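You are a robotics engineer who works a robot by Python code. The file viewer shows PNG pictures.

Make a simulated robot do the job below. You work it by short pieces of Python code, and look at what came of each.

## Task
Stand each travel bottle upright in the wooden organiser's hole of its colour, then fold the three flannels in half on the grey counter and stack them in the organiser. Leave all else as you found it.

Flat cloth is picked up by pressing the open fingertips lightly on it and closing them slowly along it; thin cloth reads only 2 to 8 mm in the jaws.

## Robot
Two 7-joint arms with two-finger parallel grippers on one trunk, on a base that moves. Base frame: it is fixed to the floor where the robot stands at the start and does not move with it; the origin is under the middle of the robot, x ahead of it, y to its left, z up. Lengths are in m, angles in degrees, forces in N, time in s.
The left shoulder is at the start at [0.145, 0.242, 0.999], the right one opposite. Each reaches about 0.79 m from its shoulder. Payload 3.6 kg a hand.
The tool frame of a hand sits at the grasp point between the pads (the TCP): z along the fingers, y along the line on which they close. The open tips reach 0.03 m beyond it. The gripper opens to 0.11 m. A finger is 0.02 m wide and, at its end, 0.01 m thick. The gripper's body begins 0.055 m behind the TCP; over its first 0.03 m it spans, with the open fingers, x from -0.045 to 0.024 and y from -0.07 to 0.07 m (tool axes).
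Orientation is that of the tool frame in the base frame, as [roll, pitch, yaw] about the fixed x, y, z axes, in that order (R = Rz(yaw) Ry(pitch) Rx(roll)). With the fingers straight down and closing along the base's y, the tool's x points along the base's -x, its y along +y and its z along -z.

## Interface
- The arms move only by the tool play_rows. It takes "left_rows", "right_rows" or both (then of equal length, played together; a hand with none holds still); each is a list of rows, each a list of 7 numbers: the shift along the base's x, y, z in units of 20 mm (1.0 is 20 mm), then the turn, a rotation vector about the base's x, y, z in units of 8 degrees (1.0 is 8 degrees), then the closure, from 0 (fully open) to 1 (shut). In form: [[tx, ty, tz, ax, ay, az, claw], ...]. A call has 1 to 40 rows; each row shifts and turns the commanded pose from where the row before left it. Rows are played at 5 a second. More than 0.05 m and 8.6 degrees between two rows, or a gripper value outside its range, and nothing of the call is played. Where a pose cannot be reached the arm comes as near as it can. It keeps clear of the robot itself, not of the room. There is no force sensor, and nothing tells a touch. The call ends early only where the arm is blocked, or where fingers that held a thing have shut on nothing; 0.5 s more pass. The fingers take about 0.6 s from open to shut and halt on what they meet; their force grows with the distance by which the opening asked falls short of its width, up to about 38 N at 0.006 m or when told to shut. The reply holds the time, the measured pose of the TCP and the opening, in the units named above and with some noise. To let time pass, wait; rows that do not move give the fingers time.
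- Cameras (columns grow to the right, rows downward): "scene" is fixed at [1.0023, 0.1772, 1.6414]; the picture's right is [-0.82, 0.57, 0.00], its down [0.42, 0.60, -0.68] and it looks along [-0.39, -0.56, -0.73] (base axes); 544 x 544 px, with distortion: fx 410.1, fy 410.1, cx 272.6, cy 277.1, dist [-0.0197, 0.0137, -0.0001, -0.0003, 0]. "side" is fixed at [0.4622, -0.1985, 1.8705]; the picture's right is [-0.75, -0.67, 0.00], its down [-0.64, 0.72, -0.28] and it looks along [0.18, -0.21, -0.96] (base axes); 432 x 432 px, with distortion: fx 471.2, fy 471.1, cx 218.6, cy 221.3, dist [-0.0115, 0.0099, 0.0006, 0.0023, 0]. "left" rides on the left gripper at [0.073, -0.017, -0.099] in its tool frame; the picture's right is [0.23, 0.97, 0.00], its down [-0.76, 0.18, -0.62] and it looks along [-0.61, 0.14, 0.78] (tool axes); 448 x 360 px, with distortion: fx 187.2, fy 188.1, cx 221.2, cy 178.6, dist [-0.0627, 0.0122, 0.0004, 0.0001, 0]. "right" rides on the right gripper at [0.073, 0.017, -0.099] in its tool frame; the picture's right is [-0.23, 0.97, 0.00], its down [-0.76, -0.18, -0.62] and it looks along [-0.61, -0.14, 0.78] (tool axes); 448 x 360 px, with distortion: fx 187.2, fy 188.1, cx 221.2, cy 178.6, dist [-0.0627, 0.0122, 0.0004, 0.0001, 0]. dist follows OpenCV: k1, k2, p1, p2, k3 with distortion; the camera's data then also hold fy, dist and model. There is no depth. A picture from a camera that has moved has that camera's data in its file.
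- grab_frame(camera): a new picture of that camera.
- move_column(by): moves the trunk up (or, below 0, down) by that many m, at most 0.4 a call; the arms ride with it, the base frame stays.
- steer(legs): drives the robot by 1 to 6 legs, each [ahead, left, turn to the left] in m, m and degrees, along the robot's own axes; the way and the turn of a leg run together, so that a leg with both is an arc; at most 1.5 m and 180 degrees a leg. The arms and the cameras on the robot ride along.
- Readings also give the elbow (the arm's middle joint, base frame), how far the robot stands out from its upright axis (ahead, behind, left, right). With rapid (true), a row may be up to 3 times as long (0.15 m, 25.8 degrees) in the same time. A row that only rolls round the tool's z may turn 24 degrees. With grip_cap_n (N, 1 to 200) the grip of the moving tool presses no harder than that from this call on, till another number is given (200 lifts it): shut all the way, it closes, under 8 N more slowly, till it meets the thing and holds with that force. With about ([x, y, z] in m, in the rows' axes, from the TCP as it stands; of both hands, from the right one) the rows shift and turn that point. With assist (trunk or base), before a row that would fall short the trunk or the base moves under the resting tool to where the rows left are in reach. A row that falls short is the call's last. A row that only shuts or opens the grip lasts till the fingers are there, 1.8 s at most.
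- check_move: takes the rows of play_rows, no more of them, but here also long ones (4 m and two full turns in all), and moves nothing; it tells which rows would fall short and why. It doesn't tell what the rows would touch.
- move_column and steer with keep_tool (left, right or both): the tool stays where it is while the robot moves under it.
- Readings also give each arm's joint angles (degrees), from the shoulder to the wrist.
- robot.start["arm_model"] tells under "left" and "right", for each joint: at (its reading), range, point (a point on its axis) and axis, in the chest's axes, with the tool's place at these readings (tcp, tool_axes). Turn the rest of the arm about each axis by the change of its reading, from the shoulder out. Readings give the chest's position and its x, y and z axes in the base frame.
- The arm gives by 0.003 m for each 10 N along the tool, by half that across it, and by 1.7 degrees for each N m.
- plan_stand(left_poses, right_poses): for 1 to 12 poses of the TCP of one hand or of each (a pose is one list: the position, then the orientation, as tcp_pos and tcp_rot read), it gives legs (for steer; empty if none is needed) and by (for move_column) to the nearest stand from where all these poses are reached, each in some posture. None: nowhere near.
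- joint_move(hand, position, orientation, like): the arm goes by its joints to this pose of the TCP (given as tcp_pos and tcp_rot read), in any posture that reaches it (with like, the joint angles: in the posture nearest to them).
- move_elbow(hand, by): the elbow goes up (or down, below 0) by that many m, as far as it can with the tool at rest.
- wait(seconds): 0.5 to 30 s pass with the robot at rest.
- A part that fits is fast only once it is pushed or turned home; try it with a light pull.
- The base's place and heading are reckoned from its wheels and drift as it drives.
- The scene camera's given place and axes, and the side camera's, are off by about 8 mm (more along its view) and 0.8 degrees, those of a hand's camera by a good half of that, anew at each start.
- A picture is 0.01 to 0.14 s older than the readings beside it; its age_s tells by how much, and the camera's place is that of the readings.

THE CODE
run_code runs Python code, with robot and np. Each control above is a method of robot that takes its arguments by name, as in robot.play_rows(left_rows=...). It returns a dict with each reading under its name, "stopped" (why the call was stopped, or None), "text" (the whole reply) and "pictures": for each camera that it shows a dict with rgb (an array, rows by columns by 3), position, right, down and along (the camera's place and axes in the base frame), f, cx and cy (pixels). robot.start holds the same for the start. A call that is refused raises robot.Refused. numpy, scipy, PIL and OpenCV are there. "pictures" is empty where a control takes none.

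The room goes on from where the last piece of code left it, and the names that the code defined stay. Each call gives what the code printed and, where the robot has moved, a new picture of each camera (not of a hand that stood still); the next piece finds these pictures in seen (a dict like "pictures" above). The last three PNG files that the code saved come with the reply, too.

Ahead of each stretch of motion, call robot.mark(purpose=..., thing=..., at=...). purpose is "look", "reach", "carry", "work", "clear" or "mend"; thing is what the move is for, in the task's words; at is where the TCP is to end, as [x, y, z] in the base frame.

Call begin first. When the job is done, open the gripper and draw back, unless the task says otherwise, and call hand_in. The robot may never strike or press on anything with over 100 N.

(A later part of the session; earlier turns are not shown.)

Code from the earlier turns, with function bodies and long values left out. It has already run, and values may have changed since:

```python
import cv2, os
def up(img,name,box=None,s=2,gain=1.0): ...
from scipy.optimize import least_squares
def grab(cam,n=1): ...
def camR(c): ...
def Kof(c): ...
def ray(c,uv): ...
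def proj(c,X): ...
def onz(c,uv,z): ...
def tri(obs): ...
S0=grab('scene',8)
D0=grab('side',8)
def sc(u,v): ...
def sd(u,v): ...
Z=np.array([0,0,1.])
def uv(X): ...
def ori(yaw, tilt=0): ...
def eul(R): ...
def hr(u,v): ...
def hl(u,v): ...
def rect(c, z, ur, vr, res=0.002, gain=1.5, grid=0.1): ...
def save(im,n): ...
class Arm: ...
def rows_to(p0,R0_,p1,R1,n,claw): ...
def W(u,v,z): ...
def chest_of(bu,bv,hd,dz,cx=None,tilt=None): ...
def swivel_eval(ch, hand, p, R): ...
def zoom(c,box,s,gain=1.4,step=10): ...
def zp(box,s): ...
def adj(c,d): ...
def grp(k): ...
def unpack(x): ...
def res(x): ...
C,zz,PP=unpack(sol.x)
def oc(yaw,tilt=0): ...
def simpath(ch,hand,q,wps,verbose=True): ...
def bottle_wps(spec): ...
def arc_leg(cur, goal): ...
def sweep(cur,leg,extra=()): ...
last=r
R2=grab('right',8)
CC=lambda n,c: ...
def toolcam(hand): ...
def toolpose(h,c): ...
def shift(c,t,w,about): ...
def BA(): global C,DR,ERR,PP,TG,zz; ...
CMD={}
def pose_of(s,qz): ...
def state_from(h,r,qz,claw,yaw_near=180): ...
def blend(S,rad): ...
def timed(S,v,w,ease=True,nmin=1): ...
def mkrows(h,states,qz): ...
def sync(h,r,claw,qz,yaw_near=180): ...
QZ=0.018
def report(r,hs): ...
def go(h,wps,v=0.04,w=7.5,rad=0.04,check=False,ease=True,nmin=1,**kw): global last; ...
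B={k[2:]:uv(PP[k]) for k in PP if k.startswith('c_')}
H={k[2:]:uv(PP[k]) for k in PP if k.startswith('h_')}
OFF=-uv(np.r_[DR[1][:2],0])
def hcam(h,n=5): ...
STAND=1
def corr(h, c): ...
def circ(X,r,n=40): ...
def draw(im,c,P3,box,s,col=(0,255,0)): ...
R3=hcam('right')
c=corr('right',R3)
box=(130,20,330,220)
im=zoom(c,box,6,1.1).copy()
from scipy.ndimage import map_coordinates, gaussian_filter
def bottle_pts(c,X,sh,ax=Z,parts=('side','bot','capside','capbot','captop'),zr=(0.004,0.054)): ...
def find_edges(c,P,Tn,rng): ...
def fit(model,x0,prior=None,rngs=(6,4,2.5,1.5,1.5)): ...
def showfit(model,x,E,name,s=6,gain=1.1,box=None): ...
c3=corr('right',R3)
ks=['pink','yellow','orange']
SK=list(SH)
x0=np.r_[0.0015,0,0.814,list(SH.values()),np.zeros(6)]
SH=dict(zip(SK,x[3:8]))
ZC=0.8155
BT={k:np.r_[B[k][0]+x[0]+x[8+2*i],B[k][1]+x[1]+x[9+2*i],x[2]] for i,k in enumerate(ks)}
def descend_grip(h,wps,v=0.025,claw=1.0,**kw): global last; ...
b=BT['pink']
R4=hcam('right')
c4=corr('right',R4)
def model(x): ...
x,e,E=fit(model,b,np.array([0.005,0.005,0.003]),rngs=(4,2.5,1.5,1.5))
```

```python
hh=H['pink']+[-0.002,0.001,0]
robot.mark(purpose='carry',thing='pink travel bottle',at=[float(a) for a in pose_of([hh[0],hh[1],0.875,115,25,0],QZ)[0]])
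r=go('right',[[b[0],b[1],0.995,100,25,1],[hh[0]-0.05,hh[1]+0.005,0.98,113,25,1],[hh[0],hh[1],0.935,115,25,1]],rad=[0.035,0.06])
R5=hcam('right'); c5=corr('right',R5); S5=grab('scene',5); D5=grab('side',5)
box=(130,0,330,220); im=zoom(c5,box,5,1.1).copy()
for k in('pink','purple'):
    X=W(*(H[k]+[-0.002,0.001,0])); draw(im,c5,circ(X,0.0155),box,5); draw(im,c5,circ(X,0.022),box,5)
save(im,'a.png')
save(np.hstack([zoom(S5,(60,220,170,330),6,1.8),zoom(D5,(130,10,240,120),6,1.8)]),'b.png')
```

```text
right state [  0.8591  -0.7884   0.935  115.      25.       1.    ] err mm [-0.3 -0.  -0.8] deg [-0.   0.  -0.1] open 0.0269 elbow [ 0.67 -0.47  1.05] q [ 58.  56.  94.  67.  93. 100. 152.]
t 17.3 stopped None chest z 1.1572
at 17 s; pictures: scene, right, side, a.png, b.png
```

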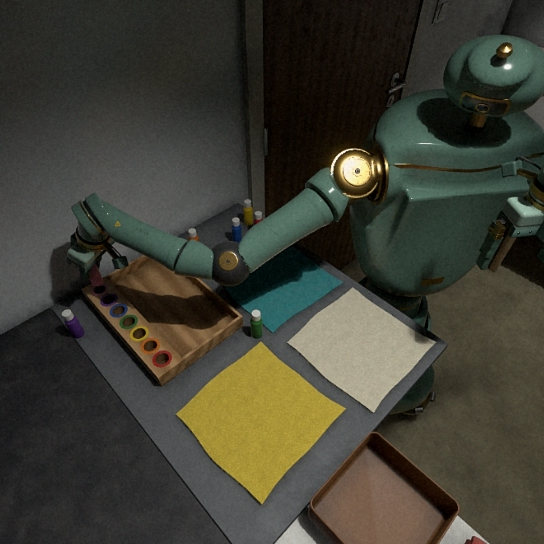

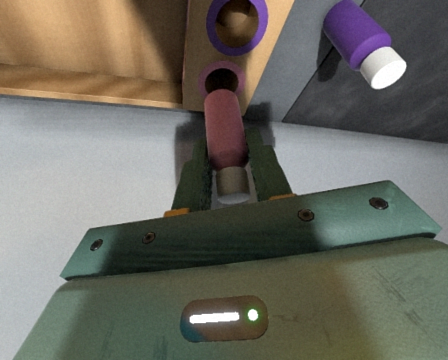

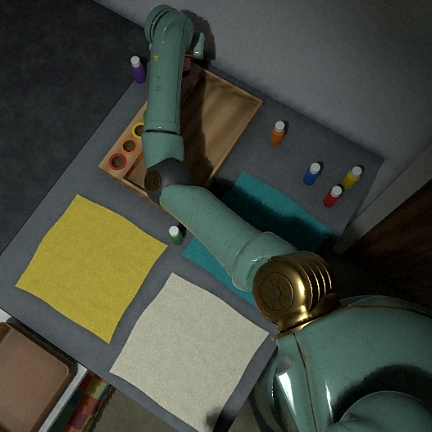

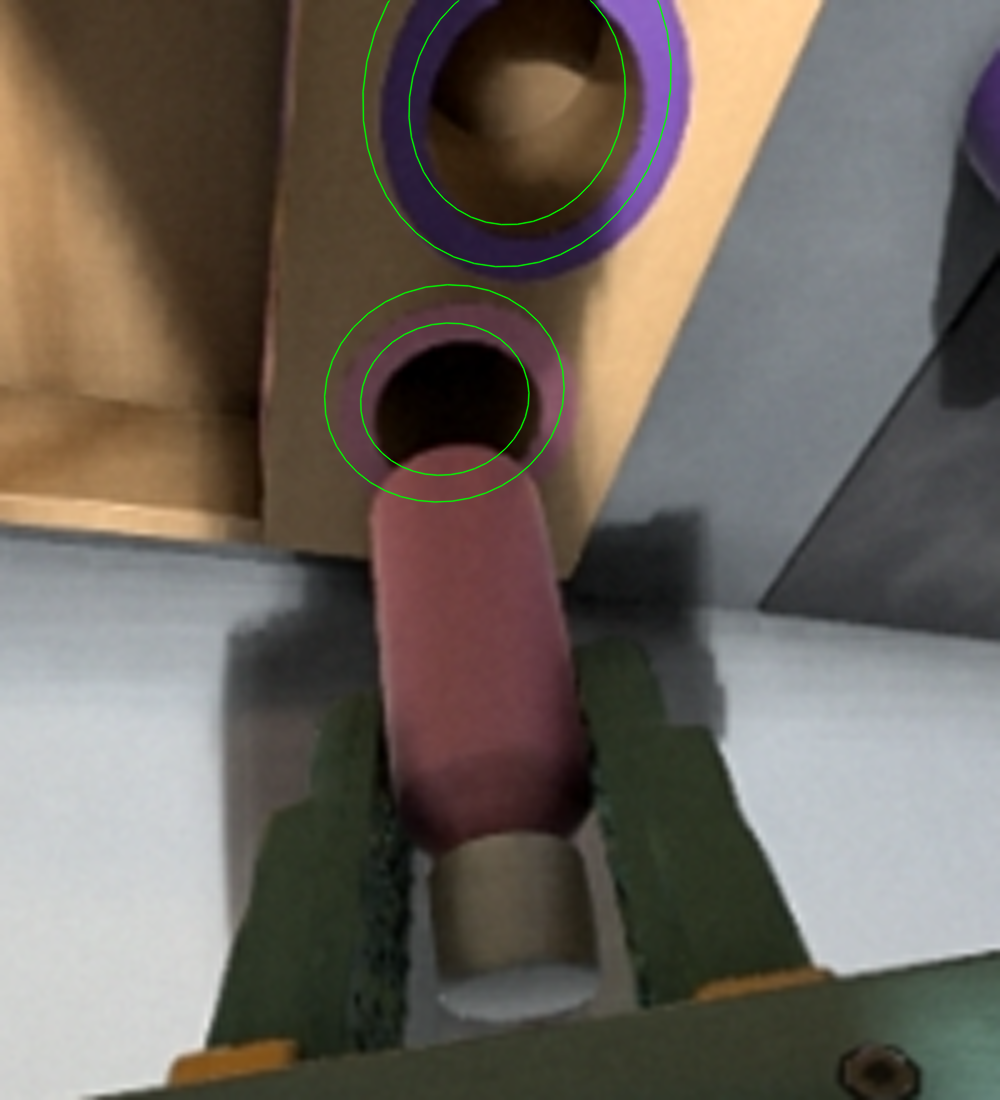

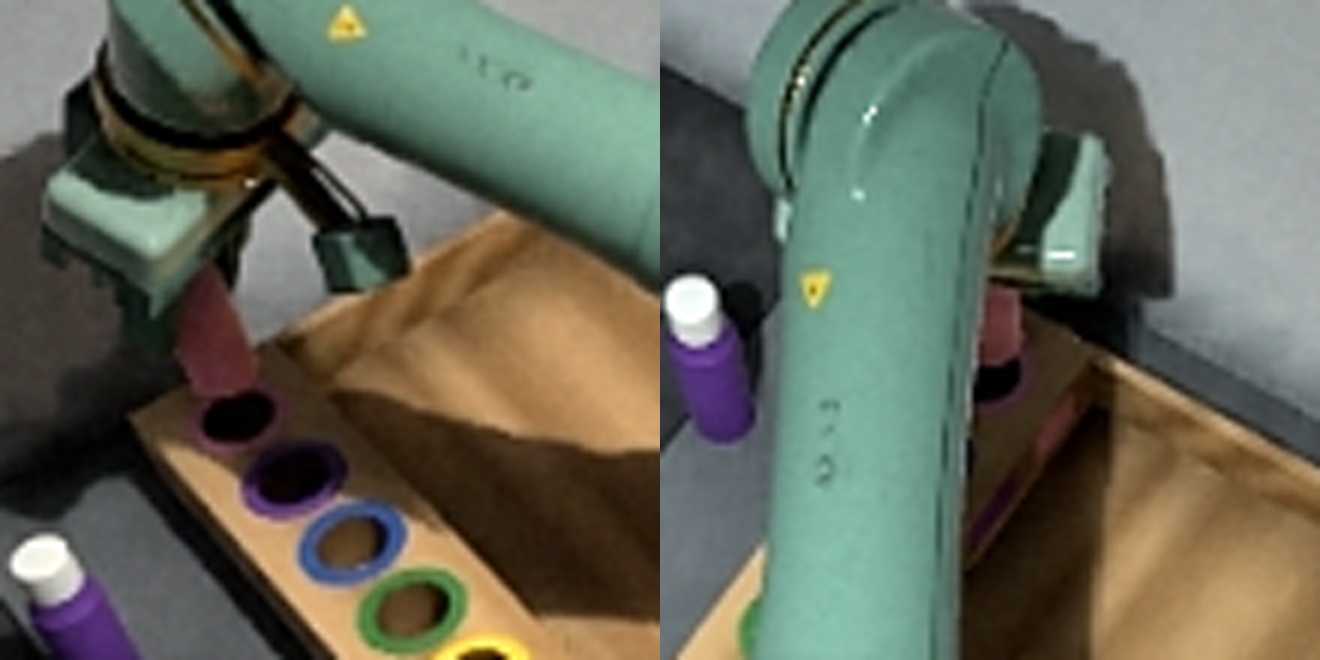

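```python
def ring_pts(X,r,n=28):
    t=np.linspace(0,2*np.pi,n,endpoint=False); return X+r*np.c_[np.cos(t),np.sin(t),0*t],np.c_[-np.sin(t),np.cos(t),0*t]
def wcam(n,c):
    cc=adj(c,C[n])
    if id(c) in ERR:
        cc=shift(cc,ERR[id(c)][:3],ERR[id(c)][3:],c['position']); d=DR[c['stand']]; cc=shift(cc,np.r_[d[:2],0],[0,0,d[2]],np.array([0.19,-0.31,0]))
    return cc
HK=['pink','purple','blue','green','yellow','orange','red']
for nm,cc,kk in (('side',wcam('side',D0),HK),('scene',wcam('scene',S0),HK),('R2',wcam('right',R2),HK[1:])):
    def model(x): return [(cc,*ring_pts(W(0.8614+x[0]+x[5]*(HK.index(k)-3),-0.6464+x[1]+x[2]*(HK.index(k)-3),0.8528),x[3+j])) for k in kk for j in(0,1)]
    x,e,E=fit(model,np.array([0,0,0.0476,0.0153,0.022,0]),rngs=(1.2,1.0,1.0)); print(nm,x.round(5),e)
def hidden(c,P,Xb,ax,sh,m=0.002):
    # points hidden behind the held bottle
    o=c['position']; d=P-o; d/=np.linalg.norm(d,axis=1)[:,None]; zs=np.linspace(0,sh['h3'],30); A=Xb+zs[:,None]*ax-o
    dist=np.linalg.norm(np.cross(d[:,None],A[None]),axis=2).min(1); return dist<sh['Rb']+m
def fit_held(c,Q,L=0.0525):
    X0=Q-[0,0,L]
    def model(x):
        ax=np.array([x[3],x[4],1.]); P,Tn=bottle_pts(c,x[:3],SH,ax,parts=('side','bot','capbot'),zr=(0.004,0.032))
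        P2,T2=bottle_pts(c,x[:3],SH,ax,parts=('capside',)); P3,T3=bottle_pts(c,x[:3],SH,ax,parts=('captop',))
        return [(c,P,Tn),(c,P2,T2),(c,P3,T3)]
    x,e,E=fit(model,np.r_[X0,0,0],np.array([0.004,0.004,0.003,0.04,0.04]),rngs=(4,2.5,1.5,1.5)); return x,e,E,model
def Qnow(h,c):
    p,Rt=toolpose(h,c); return p+QZ*Rt[:,2]
Q=Qnow('right',R5); xb,e,E,mb=fit_held(c5,Q); print('Q',uv(Q).round(4),'bottle base',uv(xb[:3]).round(4),'tilt',np.degrees(uv(np.r_[xb[3:],0])).round(2),e)
def fit_rings(c,kk,off,xb,free=False):
    ax=np.r_[xb[3:],1]; masks={}
    def model(x):
        o=[]
        for k in kk:
            for j in (0,1):
                X=W(0.8614+x[0],-0.6464+x[1]+0.0476*(HK.index(k)-3),x[2]); P,Tn=ring_pts(X,x[3+j],40)
                if (k,j) not in masks: masks[(k,j)]=~hidden(c,P,xb[:3],ax,SH)
                m=masks[(k,j)]
                if m.sum()>1: o.append((c,P[m],Tn[m]))
        return o
    x,e,E=fit(model,np.r_[off,RI,RO],np.array([0.01,0.01,0.004]+([0.002]*2 if free else [0.00005]*2)),rngs=(3,2.5,2,1.5,1.5)); return x,e,E,model
RI,RO=0.0153,0.022
xr,e2,E2,mr=fit_rings(c5,['pink','purple'],[0.001,-0.001,0.8528],xb,True); print('rings',xr.round(4),e2)
showfit(lambda x:mb(xb)+mr(xr),None,E+E2,'a.png',5)
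```

```text
side [3.400e-04 2.700e-04 4.748e-02 1.443e-02 2.173e-02 8.000e-05] 0.15881201546943274
scene [ 2.000e-04 -9.600e-04  4.762e-02  1.422e-02  2.174e-02  8.000e-05] 0.17763298545082712
R2 [-7.000e-05  1.300e-04  4.753e-02  1.433e-02  2.152e-02 -2.000e-05] 0.12246400524945143
Q [ 0.8588 -0.7885  0.933 ] bottle base [ 0.8579 -0.7874  0.8827] tilt [ 0.44 -0.49  0.  ] 0.19392643473548185
rings [-5.000e-04  1.700e-03  8.584e-01  1.490e-02  2.160e-02] 0.1319439919035983
at 17 s; pictures: a.png
```

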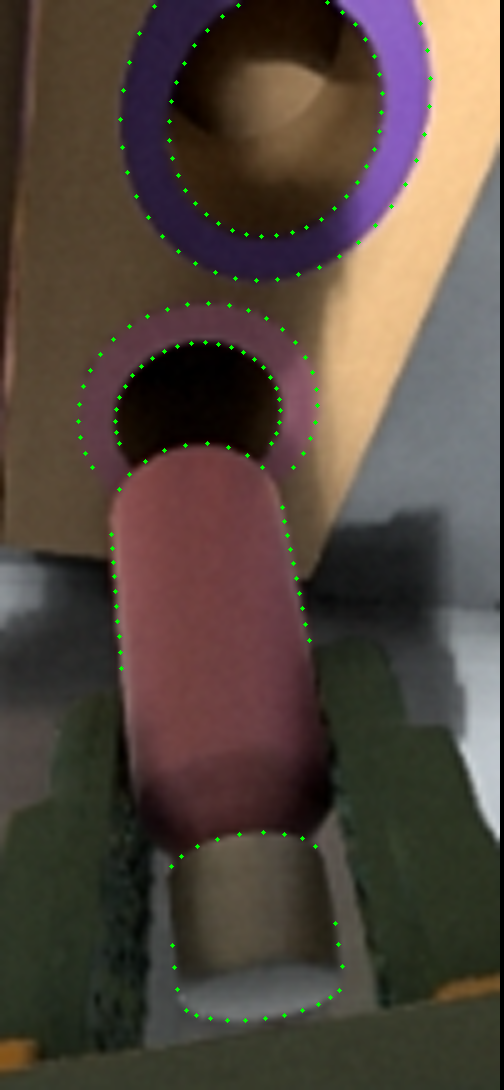

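```python
S5=grab('scene',16); D5=grab('side',16); cs=wcam('scene',S5); cd=wcam('side',D5)
ring_h=np.array([0.8614+xr[0],-0.6464+xr[1]-3*0.0476,xr[2]]); rel=uv(xb[:3])-ring_h; print('bottle base - ring (hand cam)',rel.round(4))
ims=[]
for cc,box in ((cs,(78,258,122,308)),(cd,(165,45,209,95))):
    def model(x): return [(cc,*ring_pts(W(0.8614+x[0],-0.6464+x[1]+0.0476*(HK.index(k)-3),0.8528),(0.0144,0.0217)[j])) for k in ['yellow','orange','red'] for j in(0,1)]
    x,e,E=fit(model,np.zeros(2),rngs=(1.2,1.0)); X=W(0.8614+x[0],-0.6464+x[1]-3*0.0476,0.8528); print(x.round(4))
    im=zoom(cc,box,15,3.0).copy()
    draw(im,cc,circ(X,0.015),box,15); Xb=X+W(*rel)
    P,_=bottle_pts(cc,Xb,SH,np.r_[xb[3:],1],parts=('side','bot'),zr=(0.002,0.035))
    for q in proj(cc,P): cv2.circle(im,tuple(int(round(a)) for a in (q-box[:2]+.5)*15-.5),2,(0,255,0),-1)
    ims.append(im)
save(np.hstack(ims),'a.png')
```

```text
bottle base - ring (hand cam) [-0.003   0.0001  0.0243]
[ 0.0004 -0.0009]
[0.0008 0.0001]
at 17 s; pictures: a.png
```

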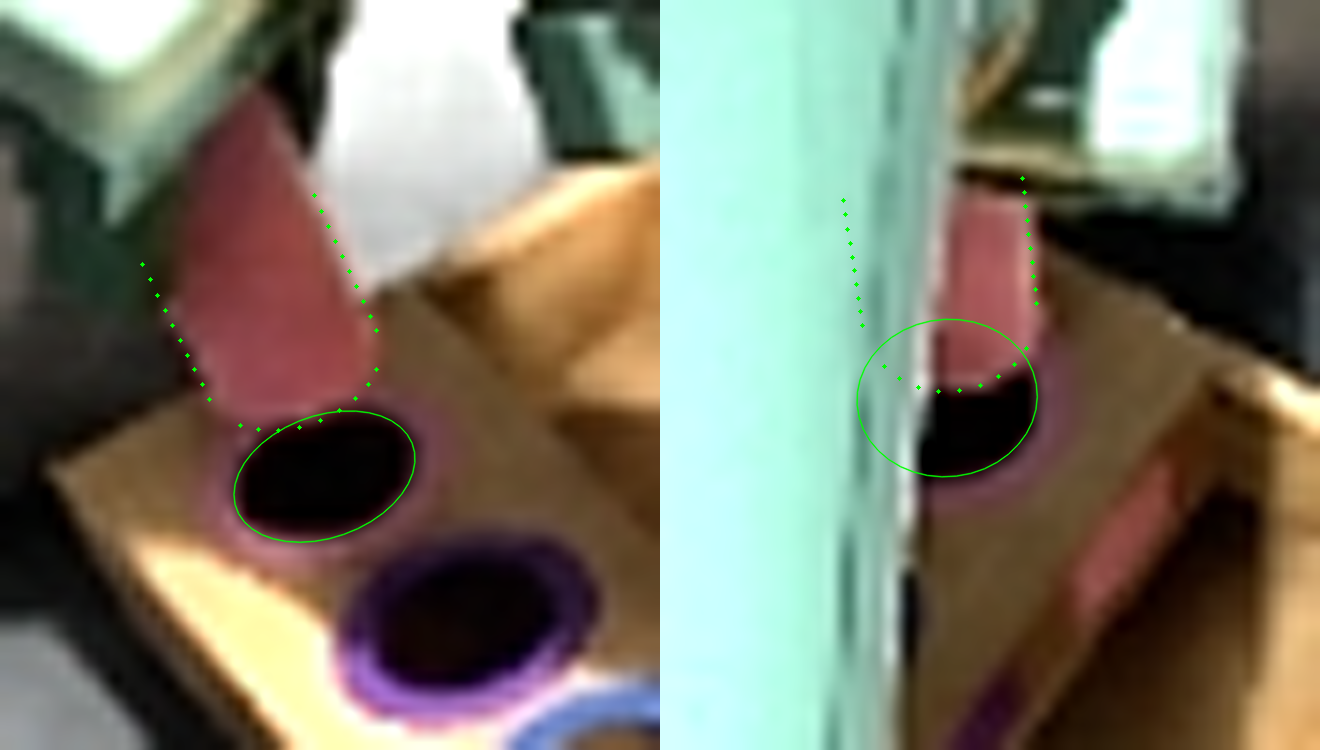

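```python
s=CMD['right']['s'].copy(); s[:3]+=[0.003,-0.0001,-0.019]
r=go('right',[s],v=0.01,ease=False)
def measure(k,kk=None,xr0=None,name='a.png',L=0.0525):
    global xb,xr,Rm_
    Rm_=hcam('right',6); c=corr('right',Rm_); Q=Qnow('right',Rm_)
    xb,e,E,mb=fit_held(c,Q,L); i=HK.index(k); kk=kk or HK[i:i+3]
    xr,e2,E2,mr=fit_rings(c,kk,xr[:3] if xr0 is None else xr0,xb)
    ring=np.array([0.8614+xr[0],-0.6464+xr[1]+(i-3)*0.0476,xr[2]]); rel=uv(xb[:3])-ring
    print('base-Q mm',((uv(xb[:3]-Q))*1000).round(1),'tilt',np.degrees(uv(np.r_[xb[3:],0]))[:2].round(1),'ring off',xr[:3].round(4),'REL mm',(rel*1000).round(1),'fit',round(e,2),round(e2,2))
    showfit(lambda x:mb(xb)+mr(xr),None,E+E2,name,4); return rel
RI,RO=0.0149,0.0216
rel=measure('pink',['pink','purple','blue'])
```

```text
right state [  0.8621  -0.7885   0.916  115.      25.       1.    ] err mm [-0.  -0.7 -0.2] deg [ 0.1 -0.1 -0.1] open 0.0269 elbow [ 0.67 -0.47  1.04] q [ 57.  55.  97.  65.  95.  96. 154.]
t 18.5 stopped None chest z 1.1572
base-Q mm [ -0.8   1.1 -50.2] tilt [ 0.4 -0.5] ring off [-5.00e-04  2.10e-03  8.59e-01] REL mm [ 0.  -1.1  5.5] fit 0.18 0.1
at 19 s; pictures: scene, right, side, a.png
```

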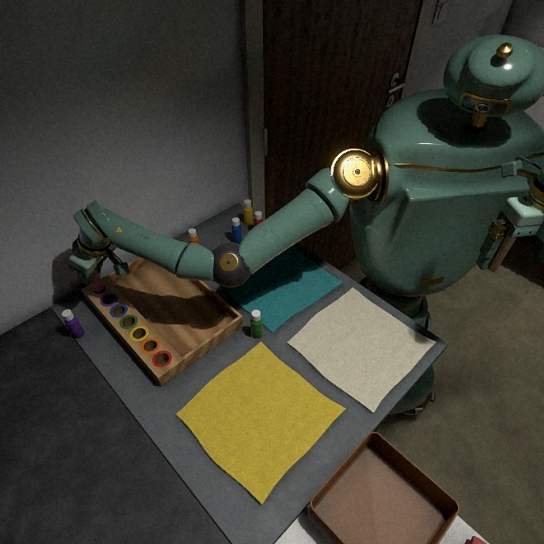

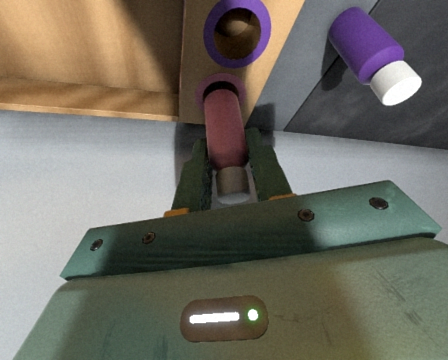

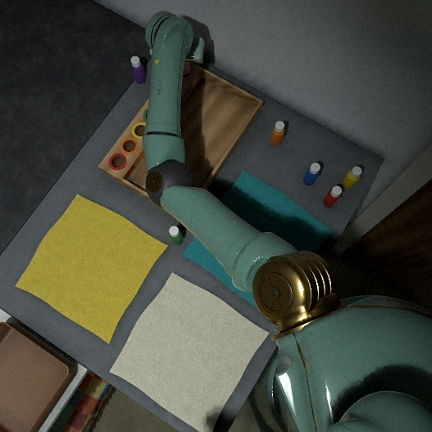

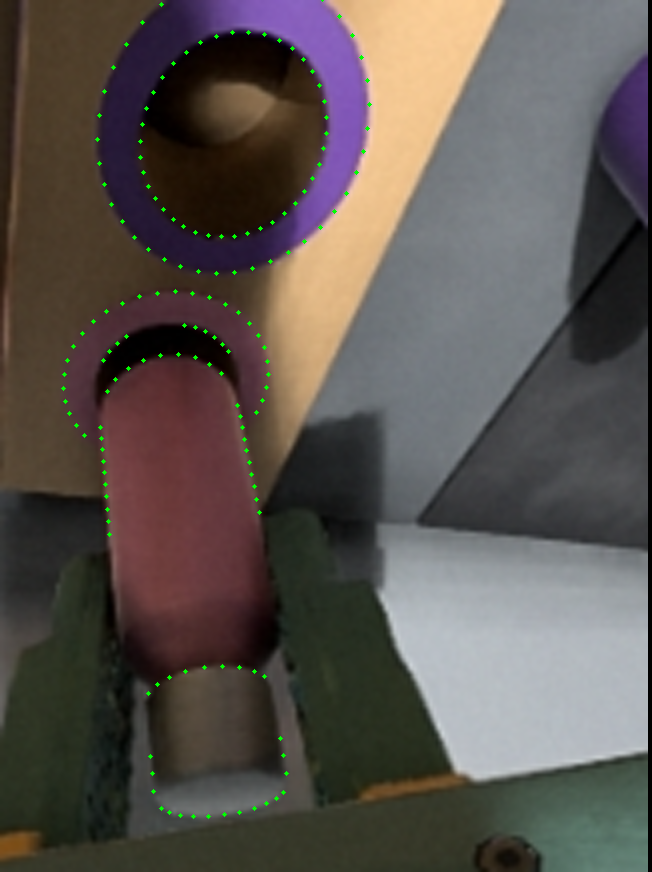

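```python
s=CMD['right']['s'].copy(); s1=s.copy(); s1[:3]+=[0,0.001,-0.003]; s2=s1.copy(); s2[2]-=0.013
r=go('right',[s1,s2],v=0.004,ease=False,rad=0.001)
def check_in(name='a.png'):
    c=corr('right',hcam('right',5)); box=(170,30,290,215); im=zoom(c,box,5,1.3).copy()
    c0=corr('right',Rm_); P,_=bottle_pts(c0,xb[:3],SH,np.r_[xb[3:],1],parts=('side','capbot','captop','capside'),zr=(0.004,0.032))
    for q in proj(c0,P): cv2.circle(im,tuple(int(round(a)) for a in (q-box[:2]+.5)*5-.5),2,(0,255,0),-1)
    save(im,name)
check_in()
```

```text
right state [  0.8621  -0.7875   0.9    115.      25.       1.    ] err mm [ 0.2 -0.8  0.5] deg [ 0.1 -0.1 -0.1] open 0.0269 elbow [ 0.67 -0.47  1.04] q [ 56.  54.  99.  65.  96.  94. 156.]
t 19.8 stopped None chest z 1.1572
at 20 s; pictures: scene, right, side, a.png
```

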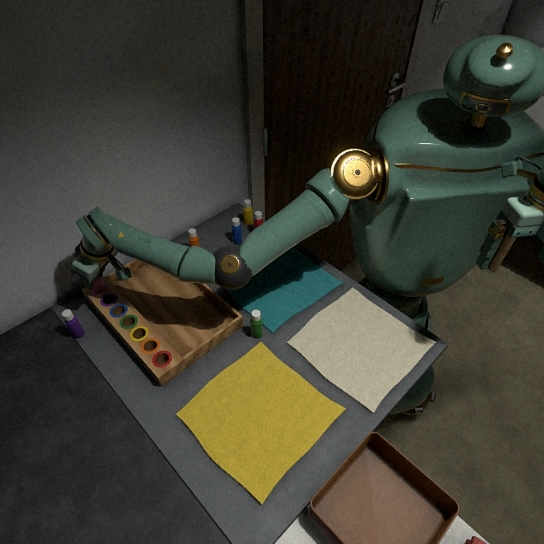

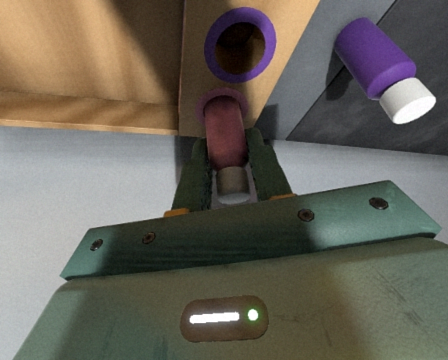

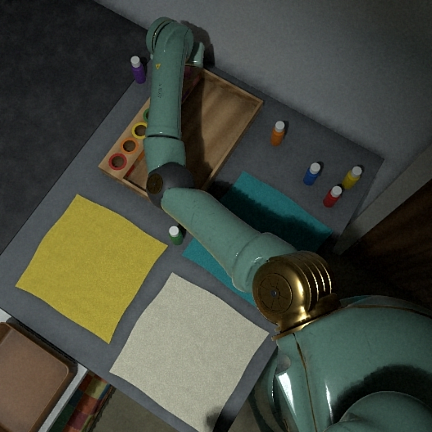

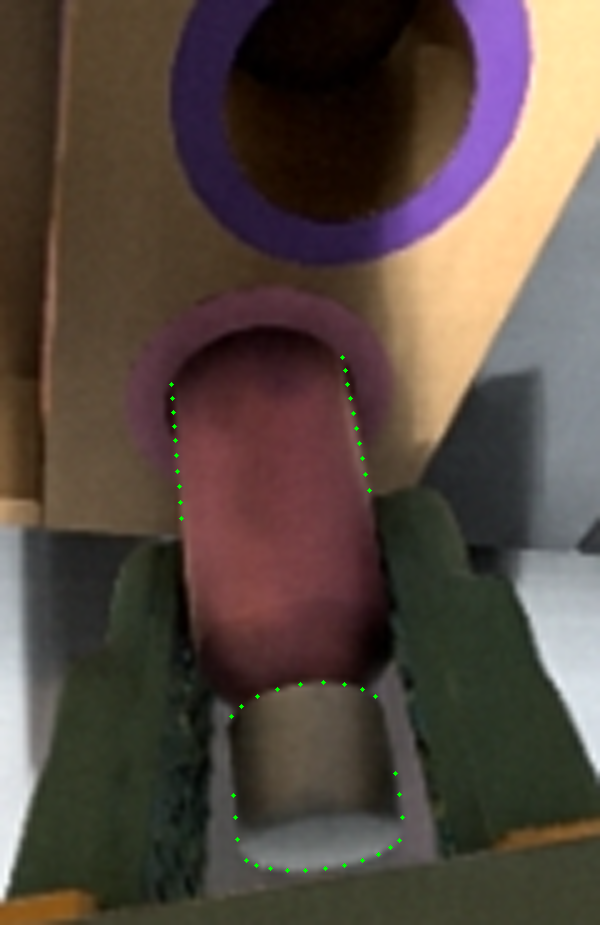

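```python
def seat_and_go(depth,nxt,nthing,lift=0.065,via=(),rad=0.035):
    s=CMD['right']['s'].copy(); s[2]-=depth
    r=go('right',[s],v=0.008,ease=False)
    if r is None or r['stopped']: return
    print('  seated: dz err mm',round((r['right_tcp_pos'][2]-CMD['right']['p'][2])*1000,1))
    return r
def release_to(thing,nthing,wps,goal,rad=0.035,lift=0.07,op=0.55):
    s=CMD['right']['s'].copy(); s[5]=op
    robot.mark(purpose='clear',thing=thing,at=[float(a) for a in CMD['right']['p']+[0,0,lift]])
    rows,p,R=mkrows('right',[s],QZ); r=robot.play_rows(right_rows=rows); CMD['right']['s']=s; print('opened',r['right_opening'])
    robot.mark(purpose='reach',thing=nthing,at=[float(a) for a in pose_of(goal,QZ)[0]]) if nthing else None
    s1=s.copy(); s1[2]+=lift
    return go('right',[s1]+list(wps),rad=rad)
def fit_bottle(k,guess,name='a.png',parts=('side','bot','capside','capbot','captop'),c=None):
    c=c or corr('right',hcam('right',5))
    def model(x): return [(c,*bottle_pts(c,W(*x[:3]),SH,parts=parts))]
    x,e,E=fit(model,np.array(guess),np.array([0.008,0.008,0.004])); print(k,x.round(4),'shift mm',((x-guess)*1000).round(1),round(e,2)); showfit(model,x,E,name,5); return x
bp=fit_bottle('purple',np.r_[B['purple'][:2]+[0,0.002],0.821],c=corr('right',Rm_))
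r=seat_and_go(0.019,None,None)
check_in('b.png')
```

```text
purple [ 0.9618 -0.7297  0.8177] shift mm [ 0.6 -0.5 -3.3] 0.48
right state [  0.8621  -0.7875   0.881  115.      25.       1.    ] err mm [ 0.3 -1.1  0.1] deg [-0.  -0.1  0. ] open 0.0269 elbow [ 0.66 -0.47  1.03] q [ 53.  53. 101.  64.  98.  91. 157.]
t 20.9 stopped None chest z 1.1561
  seated: dz err mm 0.1
at 21 s; pictures: scene, right, side, a.png, b.png
```

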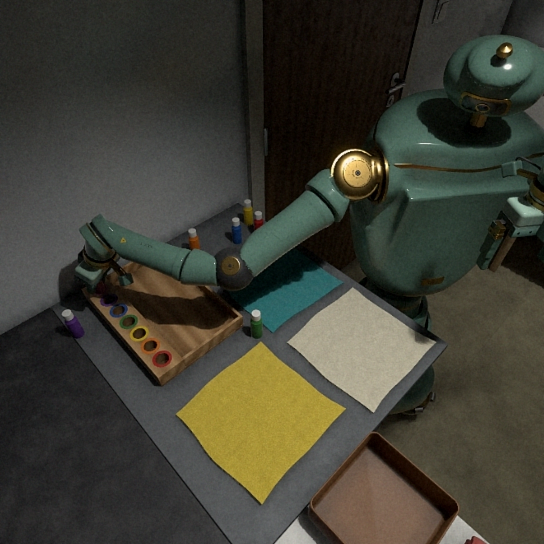

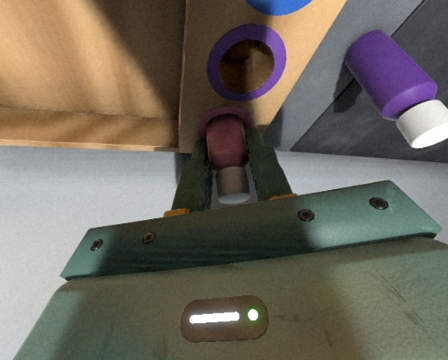

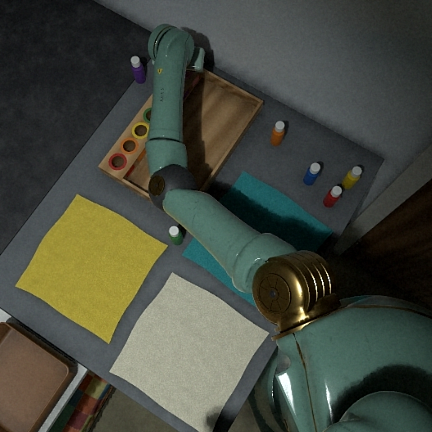

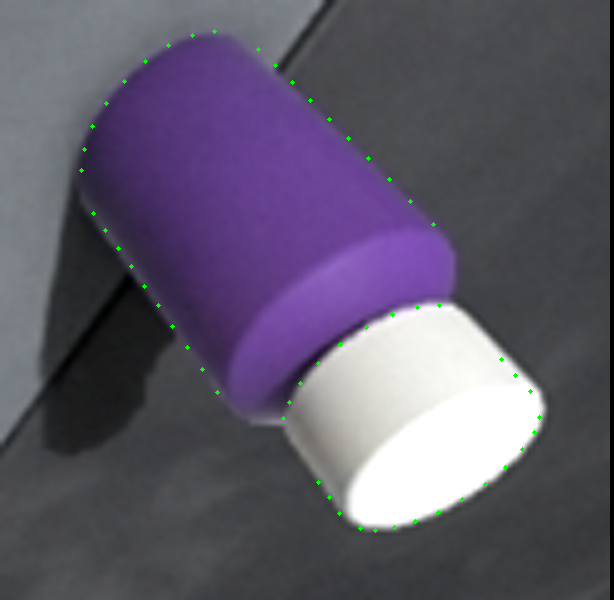

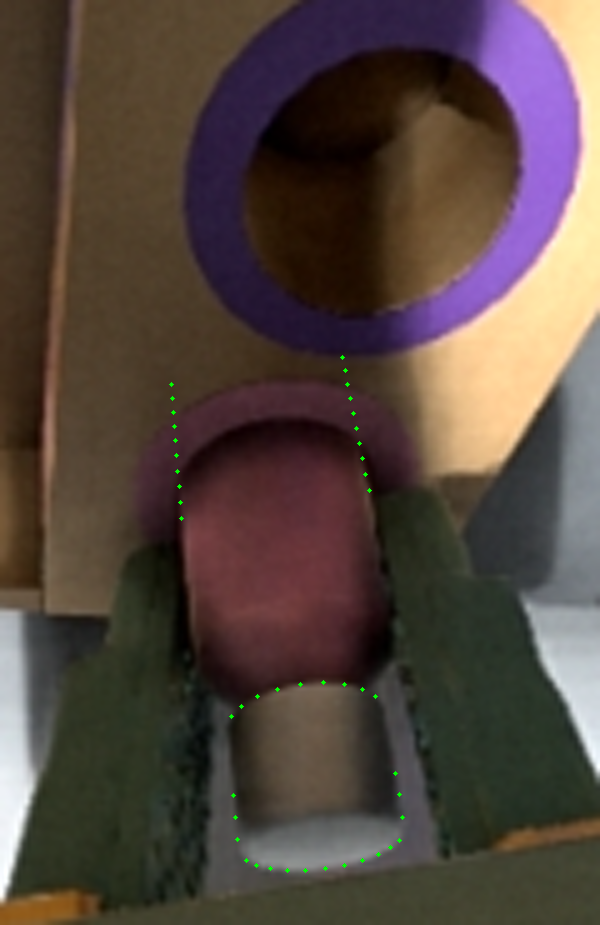

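```python
def release_to(thing,nthing,wps,goal,rad=0.03,lift=0.075,op=0.55):
    s=CMD['right']['s'].copy(); s[5]=op
    robot.mark(purpose='clear',thing=thing,at=[float(a) for a in CMD['right']['p']])
    rows,p,R=mkrows('right',[s],QZ); r=robot.play_rows(right_rows=rows); CMD['right']['s']=s; print('opened',r['right_opening'])
    check_in('b.png')
    if nthing: robot.mark(purpose='reach',thing=nthing,at=[float(a) for a in pose_of(goal,QZ)[0]])
    s1=s.copy(); s1[2]+=lift
    return go('right',[s1]+list(wps),rad=rad)
goal=[bp[0],bp[1],0.872,132,30,0.55]
r=release_to('pink travel bottle','purple travel bottle',[[bp[0],bp[1],0.945,132,30,0.55],[bp[0],bp[1],0.93,132,30,0.55]],goal)
c6=corr('right',hcam('right',6))
bp2=fit_bottle('purple',bp,c=c6)
```

```text
opened 0.0499
right state [  0.9618  -0.7297   0.93   132.      30.       0.55  ] err mm [ 0.4 -1.1  0.3] deg [-0.1  0.3  0.1] open 0.0499 elbow [ 0.68 -0.47  1.06] q [ 62.  56.  84.  50. 104.  88. 157.]
t 23.2 stopped None chest z 1.1562
purple [ 0.962  -0.7308  0.8183] shift mm [ 0.1 -1.1  0.6] 0.32
at 23 s; pictures: scene, right, side, b.png, a.png
```

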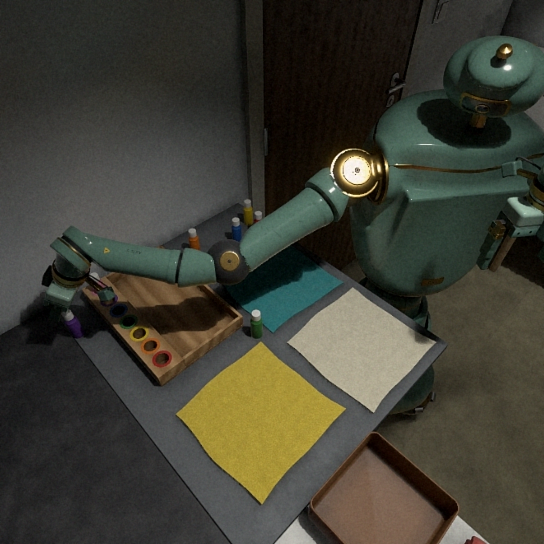

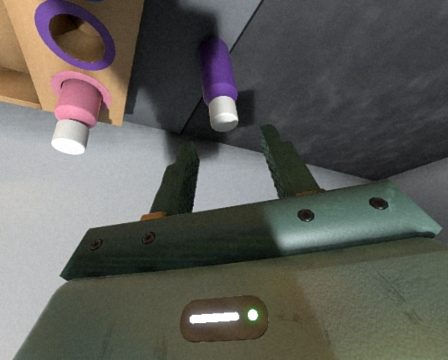

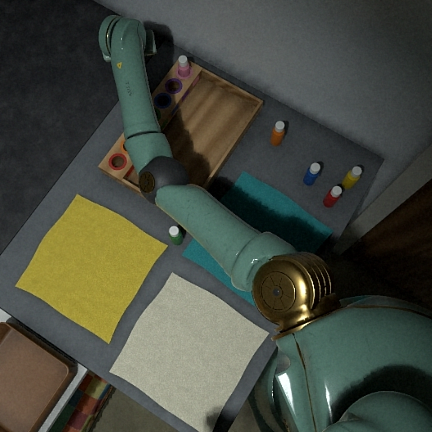

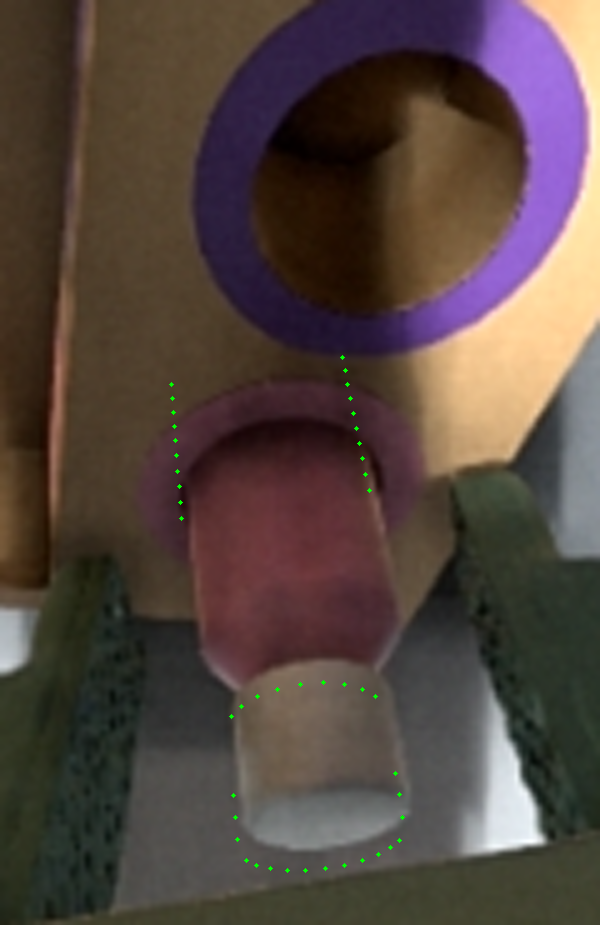

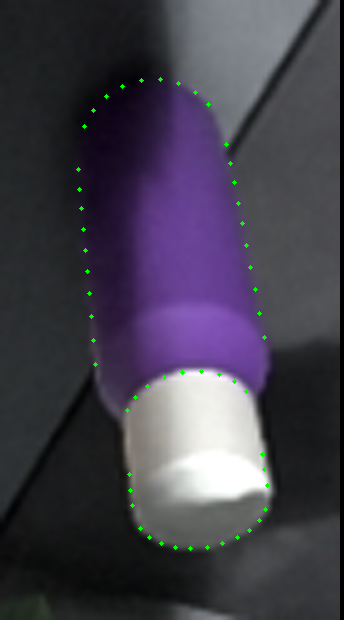

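```python
b=bp2
r=descend_grip('right',[[b[0],b[1],0.91,132,30,0.55],[b[0],b[1],b[2]+0.0545,132,30,0.6]],grip_cap_n=12)
def hole(k): return np.array([0.8614+xr[0],-0.6464+xr[1]+(HK.index(k)-3)*0.0476,xr[2]])
if r and 0.024<r['right_opening']<0.031:
    hh=hole('purple')+[0.0008,-0.0011,0]
    robot.mark(purpose='carry',thing='purple travel bottle',at=[float(a) for a in pose_of([hh[0],hh[1],hh[2]+0.022,115,30,0],QZ)[0]])
    r=go('right',[[b[0],b[1],0.945,132,30,1],[hh[0],hh[1],0.945,115,30,1],[hh[0],hh[1],hh[2]+0.053+0.012,115,30,1]],rad=[0.025,0.015],v=0.03)
    rel=measure('purple',L=0.053)
```

```text
right state [  0.962   -0.7308   0.8728 132.      30.       1.    ] err mm [-0.3 -1.   0.8] deg [-0.3  0.   0.2] open 0.0271 elbow [ 0.67 -0.47  1.04] q [ 55.  54.  92.  47. 108.  79. 162.]
t 25.9 stopped None chest z 1.157
right state [  0.8617  -0.7406   0.924  115.      30.       1.    ] err mm [ 0.1 -0.6  0.1] deg [-0.3  0.   0.2] open 0.0269 elbow [ 0.66 -0.42  1.01] q [ 57.  44.  90.  80.  96.  98. 154.]
t 28.0 stopped None chest z 1.1575
base-Q mm [ -0.4   0.9 -51.8] tilt [-0.7  0.4] ring off [1.000e-04 1.200e-03 8.588e-01] REL mm [-0.3  0.2 12.5] fit 0.35 0.11
at 28 s; pictures: scene, right, side, a.png
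```

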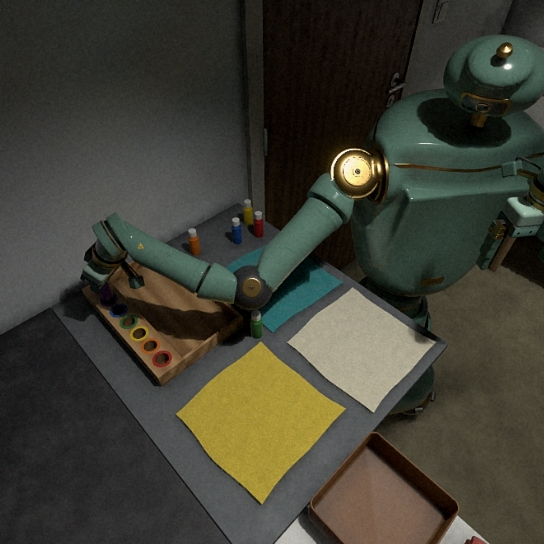

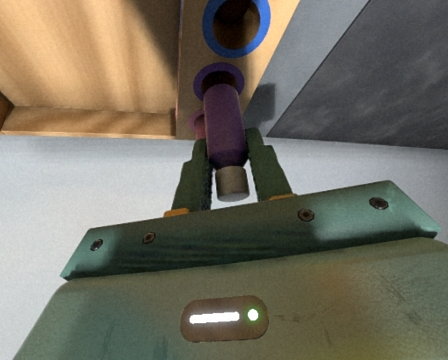

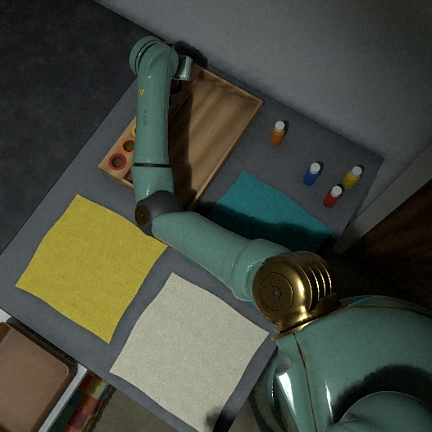

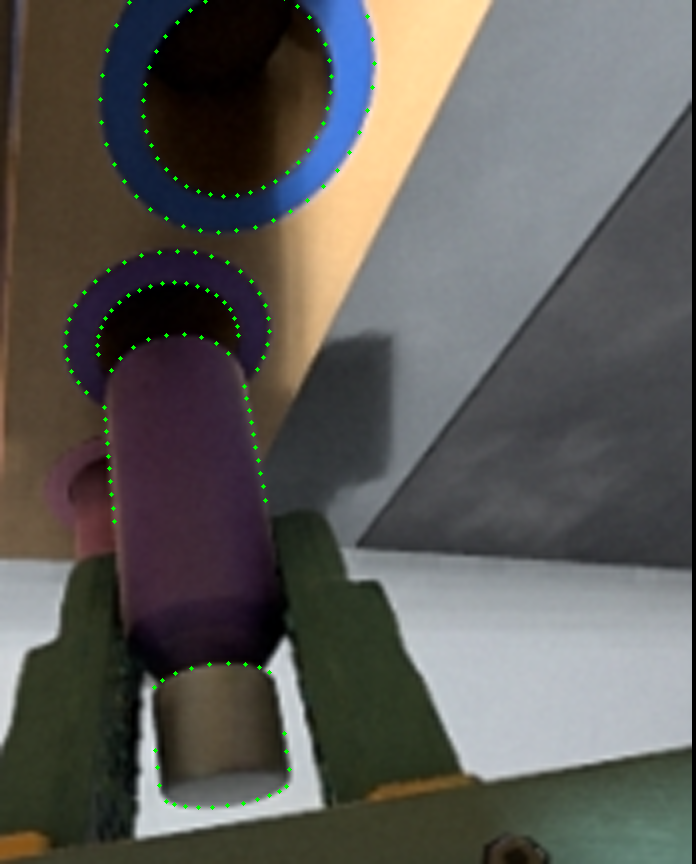

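```python
def slip():
    # shift of the cap in the hand picture since the last measure (px)
    c=hcam('right',3); box=(205,150,262,208)
    a=Rm_['rgb'][box[1]:box[3],box[0]:box[2]]; cc=corr('right',c); c0=corr('right',Rm_)
    c0=dict(c0); c0['rgb']=c['rgb']; c0.pop('sm',None)
    P,Tn=bottle_pts(c0,xb[:3],SH,np.r_[xb[3:],1],parts=('capbot','captop')); e,n,w=find_edges(c0,P,Tn,5)
    d=((e-proj(c0,P))*n).sum(1)[w>0]; return float(np.median(np.abs(d))) if len(d)>6 else 9.
def insert(rel,depth=0.031):
    s=CMD['right']['s'].copy(); s1=s.copy(); s1[:2]-=rel[:2]; s1[2]-=max(rel[2]-0.004,0.001); s2=s1.copy(); s2[2]=s[2]-rel[2]-0.009
    r=go('right',[s1,s2],v=0.005,ease=False,rad=0.001)
    if r is None: return False
    d=slip(); print('slip px',round(d,2))
    if d>0.9 or r['stopped']: check_in('b.png'); return False
    s2[2]-=depth-0.009; r=go('right',[s2],v=0.008,ease=False)
    if r is None: return False
    d=slip(); print('slip px',round(d,2)); check_in('b.png'); return d<1.5 and not r['stopped']
ok=insert(rel); print(ok)
```

```text
right state [  0.8621  -0.7407   0.9025 115.      30.       1.    ] err mm [-0.  -1.3  0.7] deg [-0.3  0.   0.2] open 0.0269 elbow [ 0.66 -0.42  1.01] q [ 56.  42.  92.  79.  98.  95. 156.]
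t 29.2 stopped None chest z 1.1574
slip px 0.2
right state [  0.8621  -0.7407   0.8805 115.      30.       1.    ] err mm [-0.  -1.2  0.3] deg [-0.3  0.   0.3] open 0.0269 elbow [ 0.65 -0.42  1.  ] q [ 54.  41.  95.  77. 100.  92. 158.]
t 30.2 stopped None chest z 1.1574
slip px 0.2
True
at 30 s; pictures: scene, right, side, b.png
```

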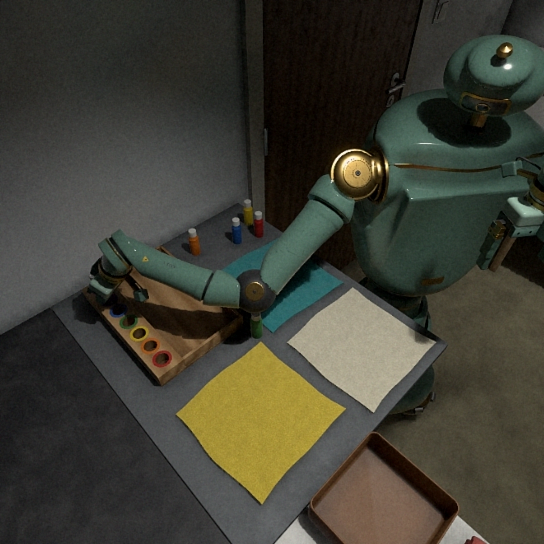

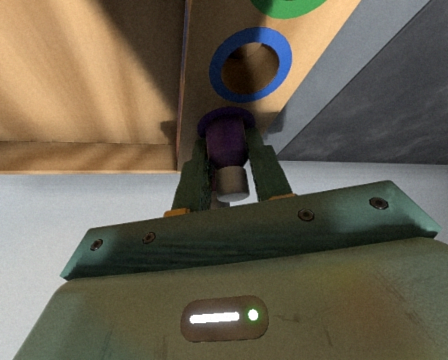

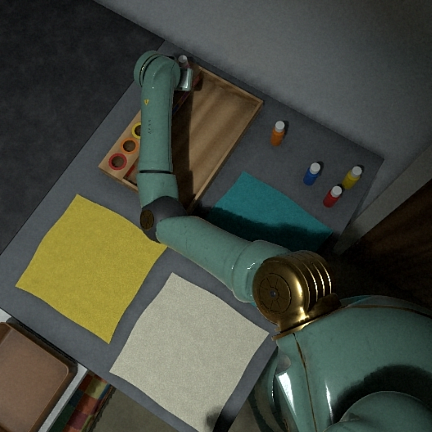

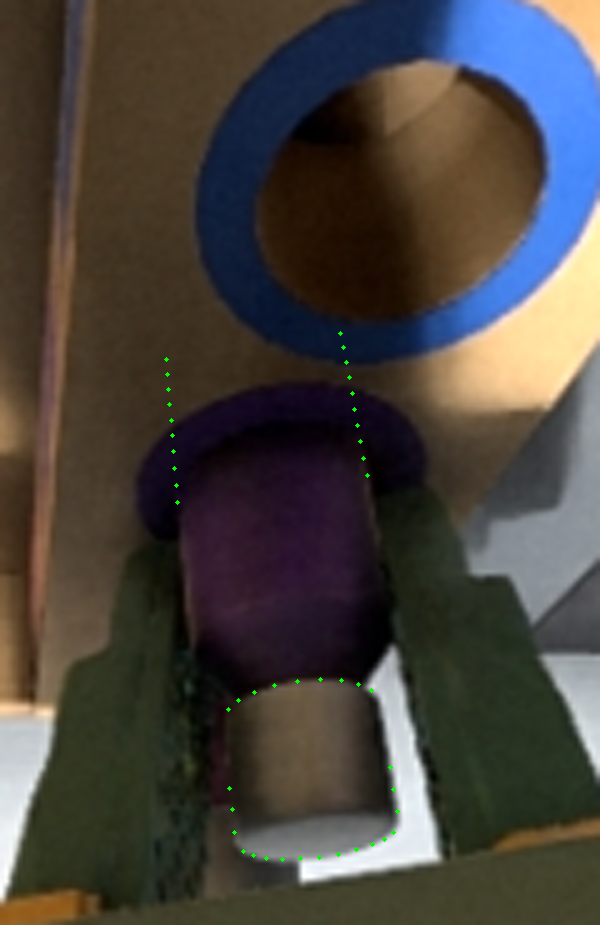

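```python
b=np.r_[B['blue'][:2]+[0.0013,0.002],ZC]
r=release_to('purple travel bottle','blue travel bottle',[[b[0]+0.03,b[1],0.97,105,12,0.55],[b[0],b[1],0.93,105,12,0.55]],[b[0],b[1],0.869,105,12,0])
if r: bb=fit_bottle('blue',b)
```

```text
opened 0.0499
right state [  0.4601  -0.715    0.93   105.      12.       0.55  ] err mm [-0.2  0.   0.4] deg [-0.2 -0.3 -0.1] open 0.0499 elbow [ 0.68 -0.5   1.12] q [ 87.  67. 104. 137.  72. 108.  71.]
t 34.2 stopped None chest z 1.157
blue [ 0.4591 -0.7145  0.8153] shift mm [-1.   0.5 -0.2] 0.34
at 34 s; pictures: scene, right, side, b.png, a.png
```

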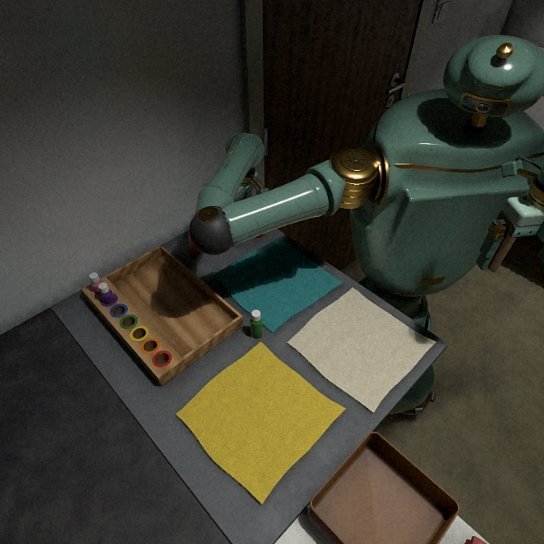

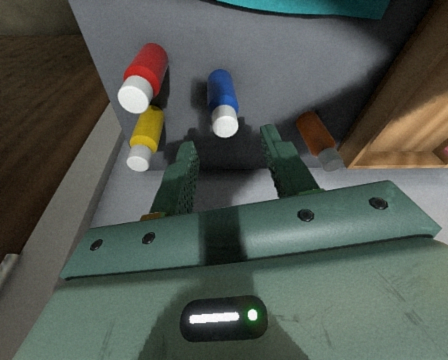

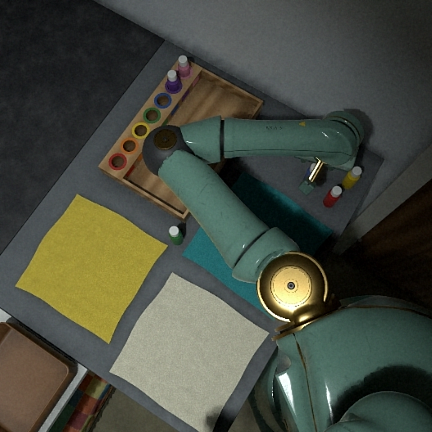

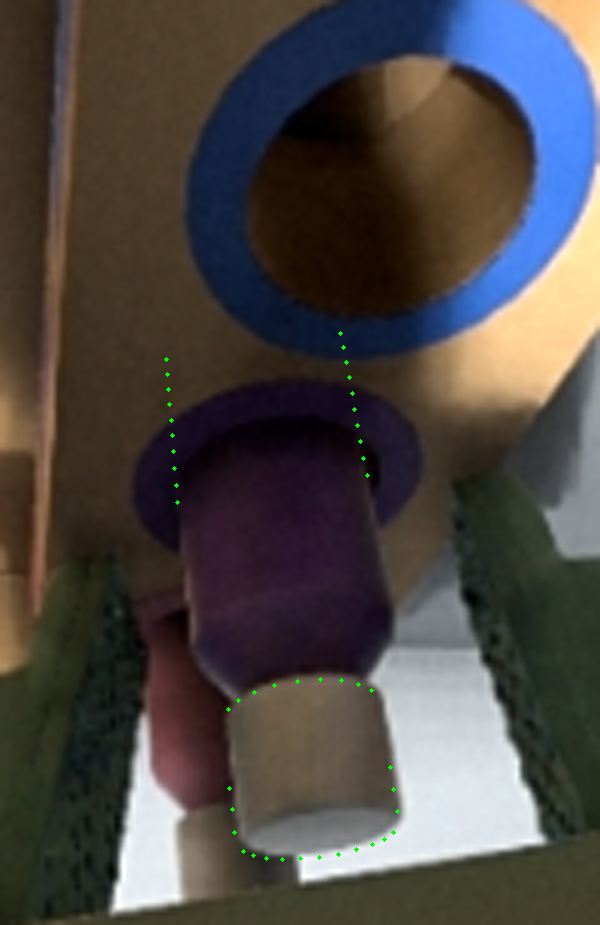

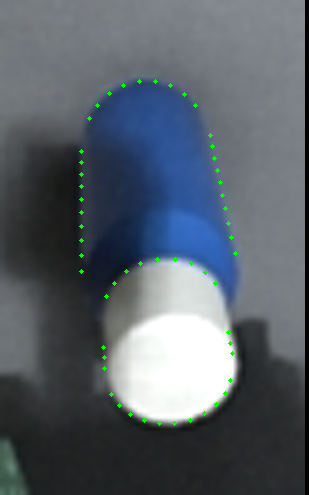

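```python
def pick_carry(k,b,yaw,tilt,yaw2,L=0.0525,zc=0.965,via=()):
    r=descend_grip('right',[[b[0],b[1],0.912,yaw,tilt,0.55],[b[0],b[1],b[2]+L,yaw,tilt,0.6]],grip_cap_n=12)
    if not(r and 0.024<r['right_opening']<0.031): print('NOT GRIPPED'); return None
    hh=hole(k)+[0.0006,-0.0006,0]
    robot.mark(purpose='carry',thing=k+' travel bottle',at=[float(a) for a in pose_of([hh[0],hh[1],hh[2]+L-0.031,yaw2,tilt,0],QZ)[0]])
    r=go('right',[[b[0],b[1],zc,yaw,tilt,1]]+list(via)+[[hh[0],hh[1],0.955,yaw2,tilt,1],[hh[0],hh[1],hh[2]+L+0.011,yaw2,tilt,1]],rad=0.03)
    if r is None: return None
    return measure(k,L=L-0.001)
rel=pick_carry('blue',bb,105,12,110)
```

```text
right state [  0.4591  -0.7145   0.8678 105.      12.       1.    ] err mm [-0.1 -0.8  1.2] deg [-0.1 -0.2  0. ] open 0.0269 elbow [ 0.68 -0.51  1.12] q [ 87.  68. 118. 135.  88.  95.  75.]
t 37.6 stopped None chest z 1.157
right state [  0.8621  -0.6934   0.9223 110.      12.       1.    ] err mm [-0.2 -0.5  1.5] deg [ 0.1  0.  -0.1] open 0.0269 elbow [ 0.68 -0.43  1.05] q [ 64.  49.  86.  70.  80. 121. 151.]
t 41.6 stopped None chest z 1.157
base-Q mm [ -0.5   0.9 -52.1] tilt [ 0.4 -1.3] ring off [-1.600e-03  8.000e-04  8.573e-01] REL mm [ 1.4  0.2 13.4] fit 0.18 0.16
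at 42 s; pictures: scene, right, side, a.png
```

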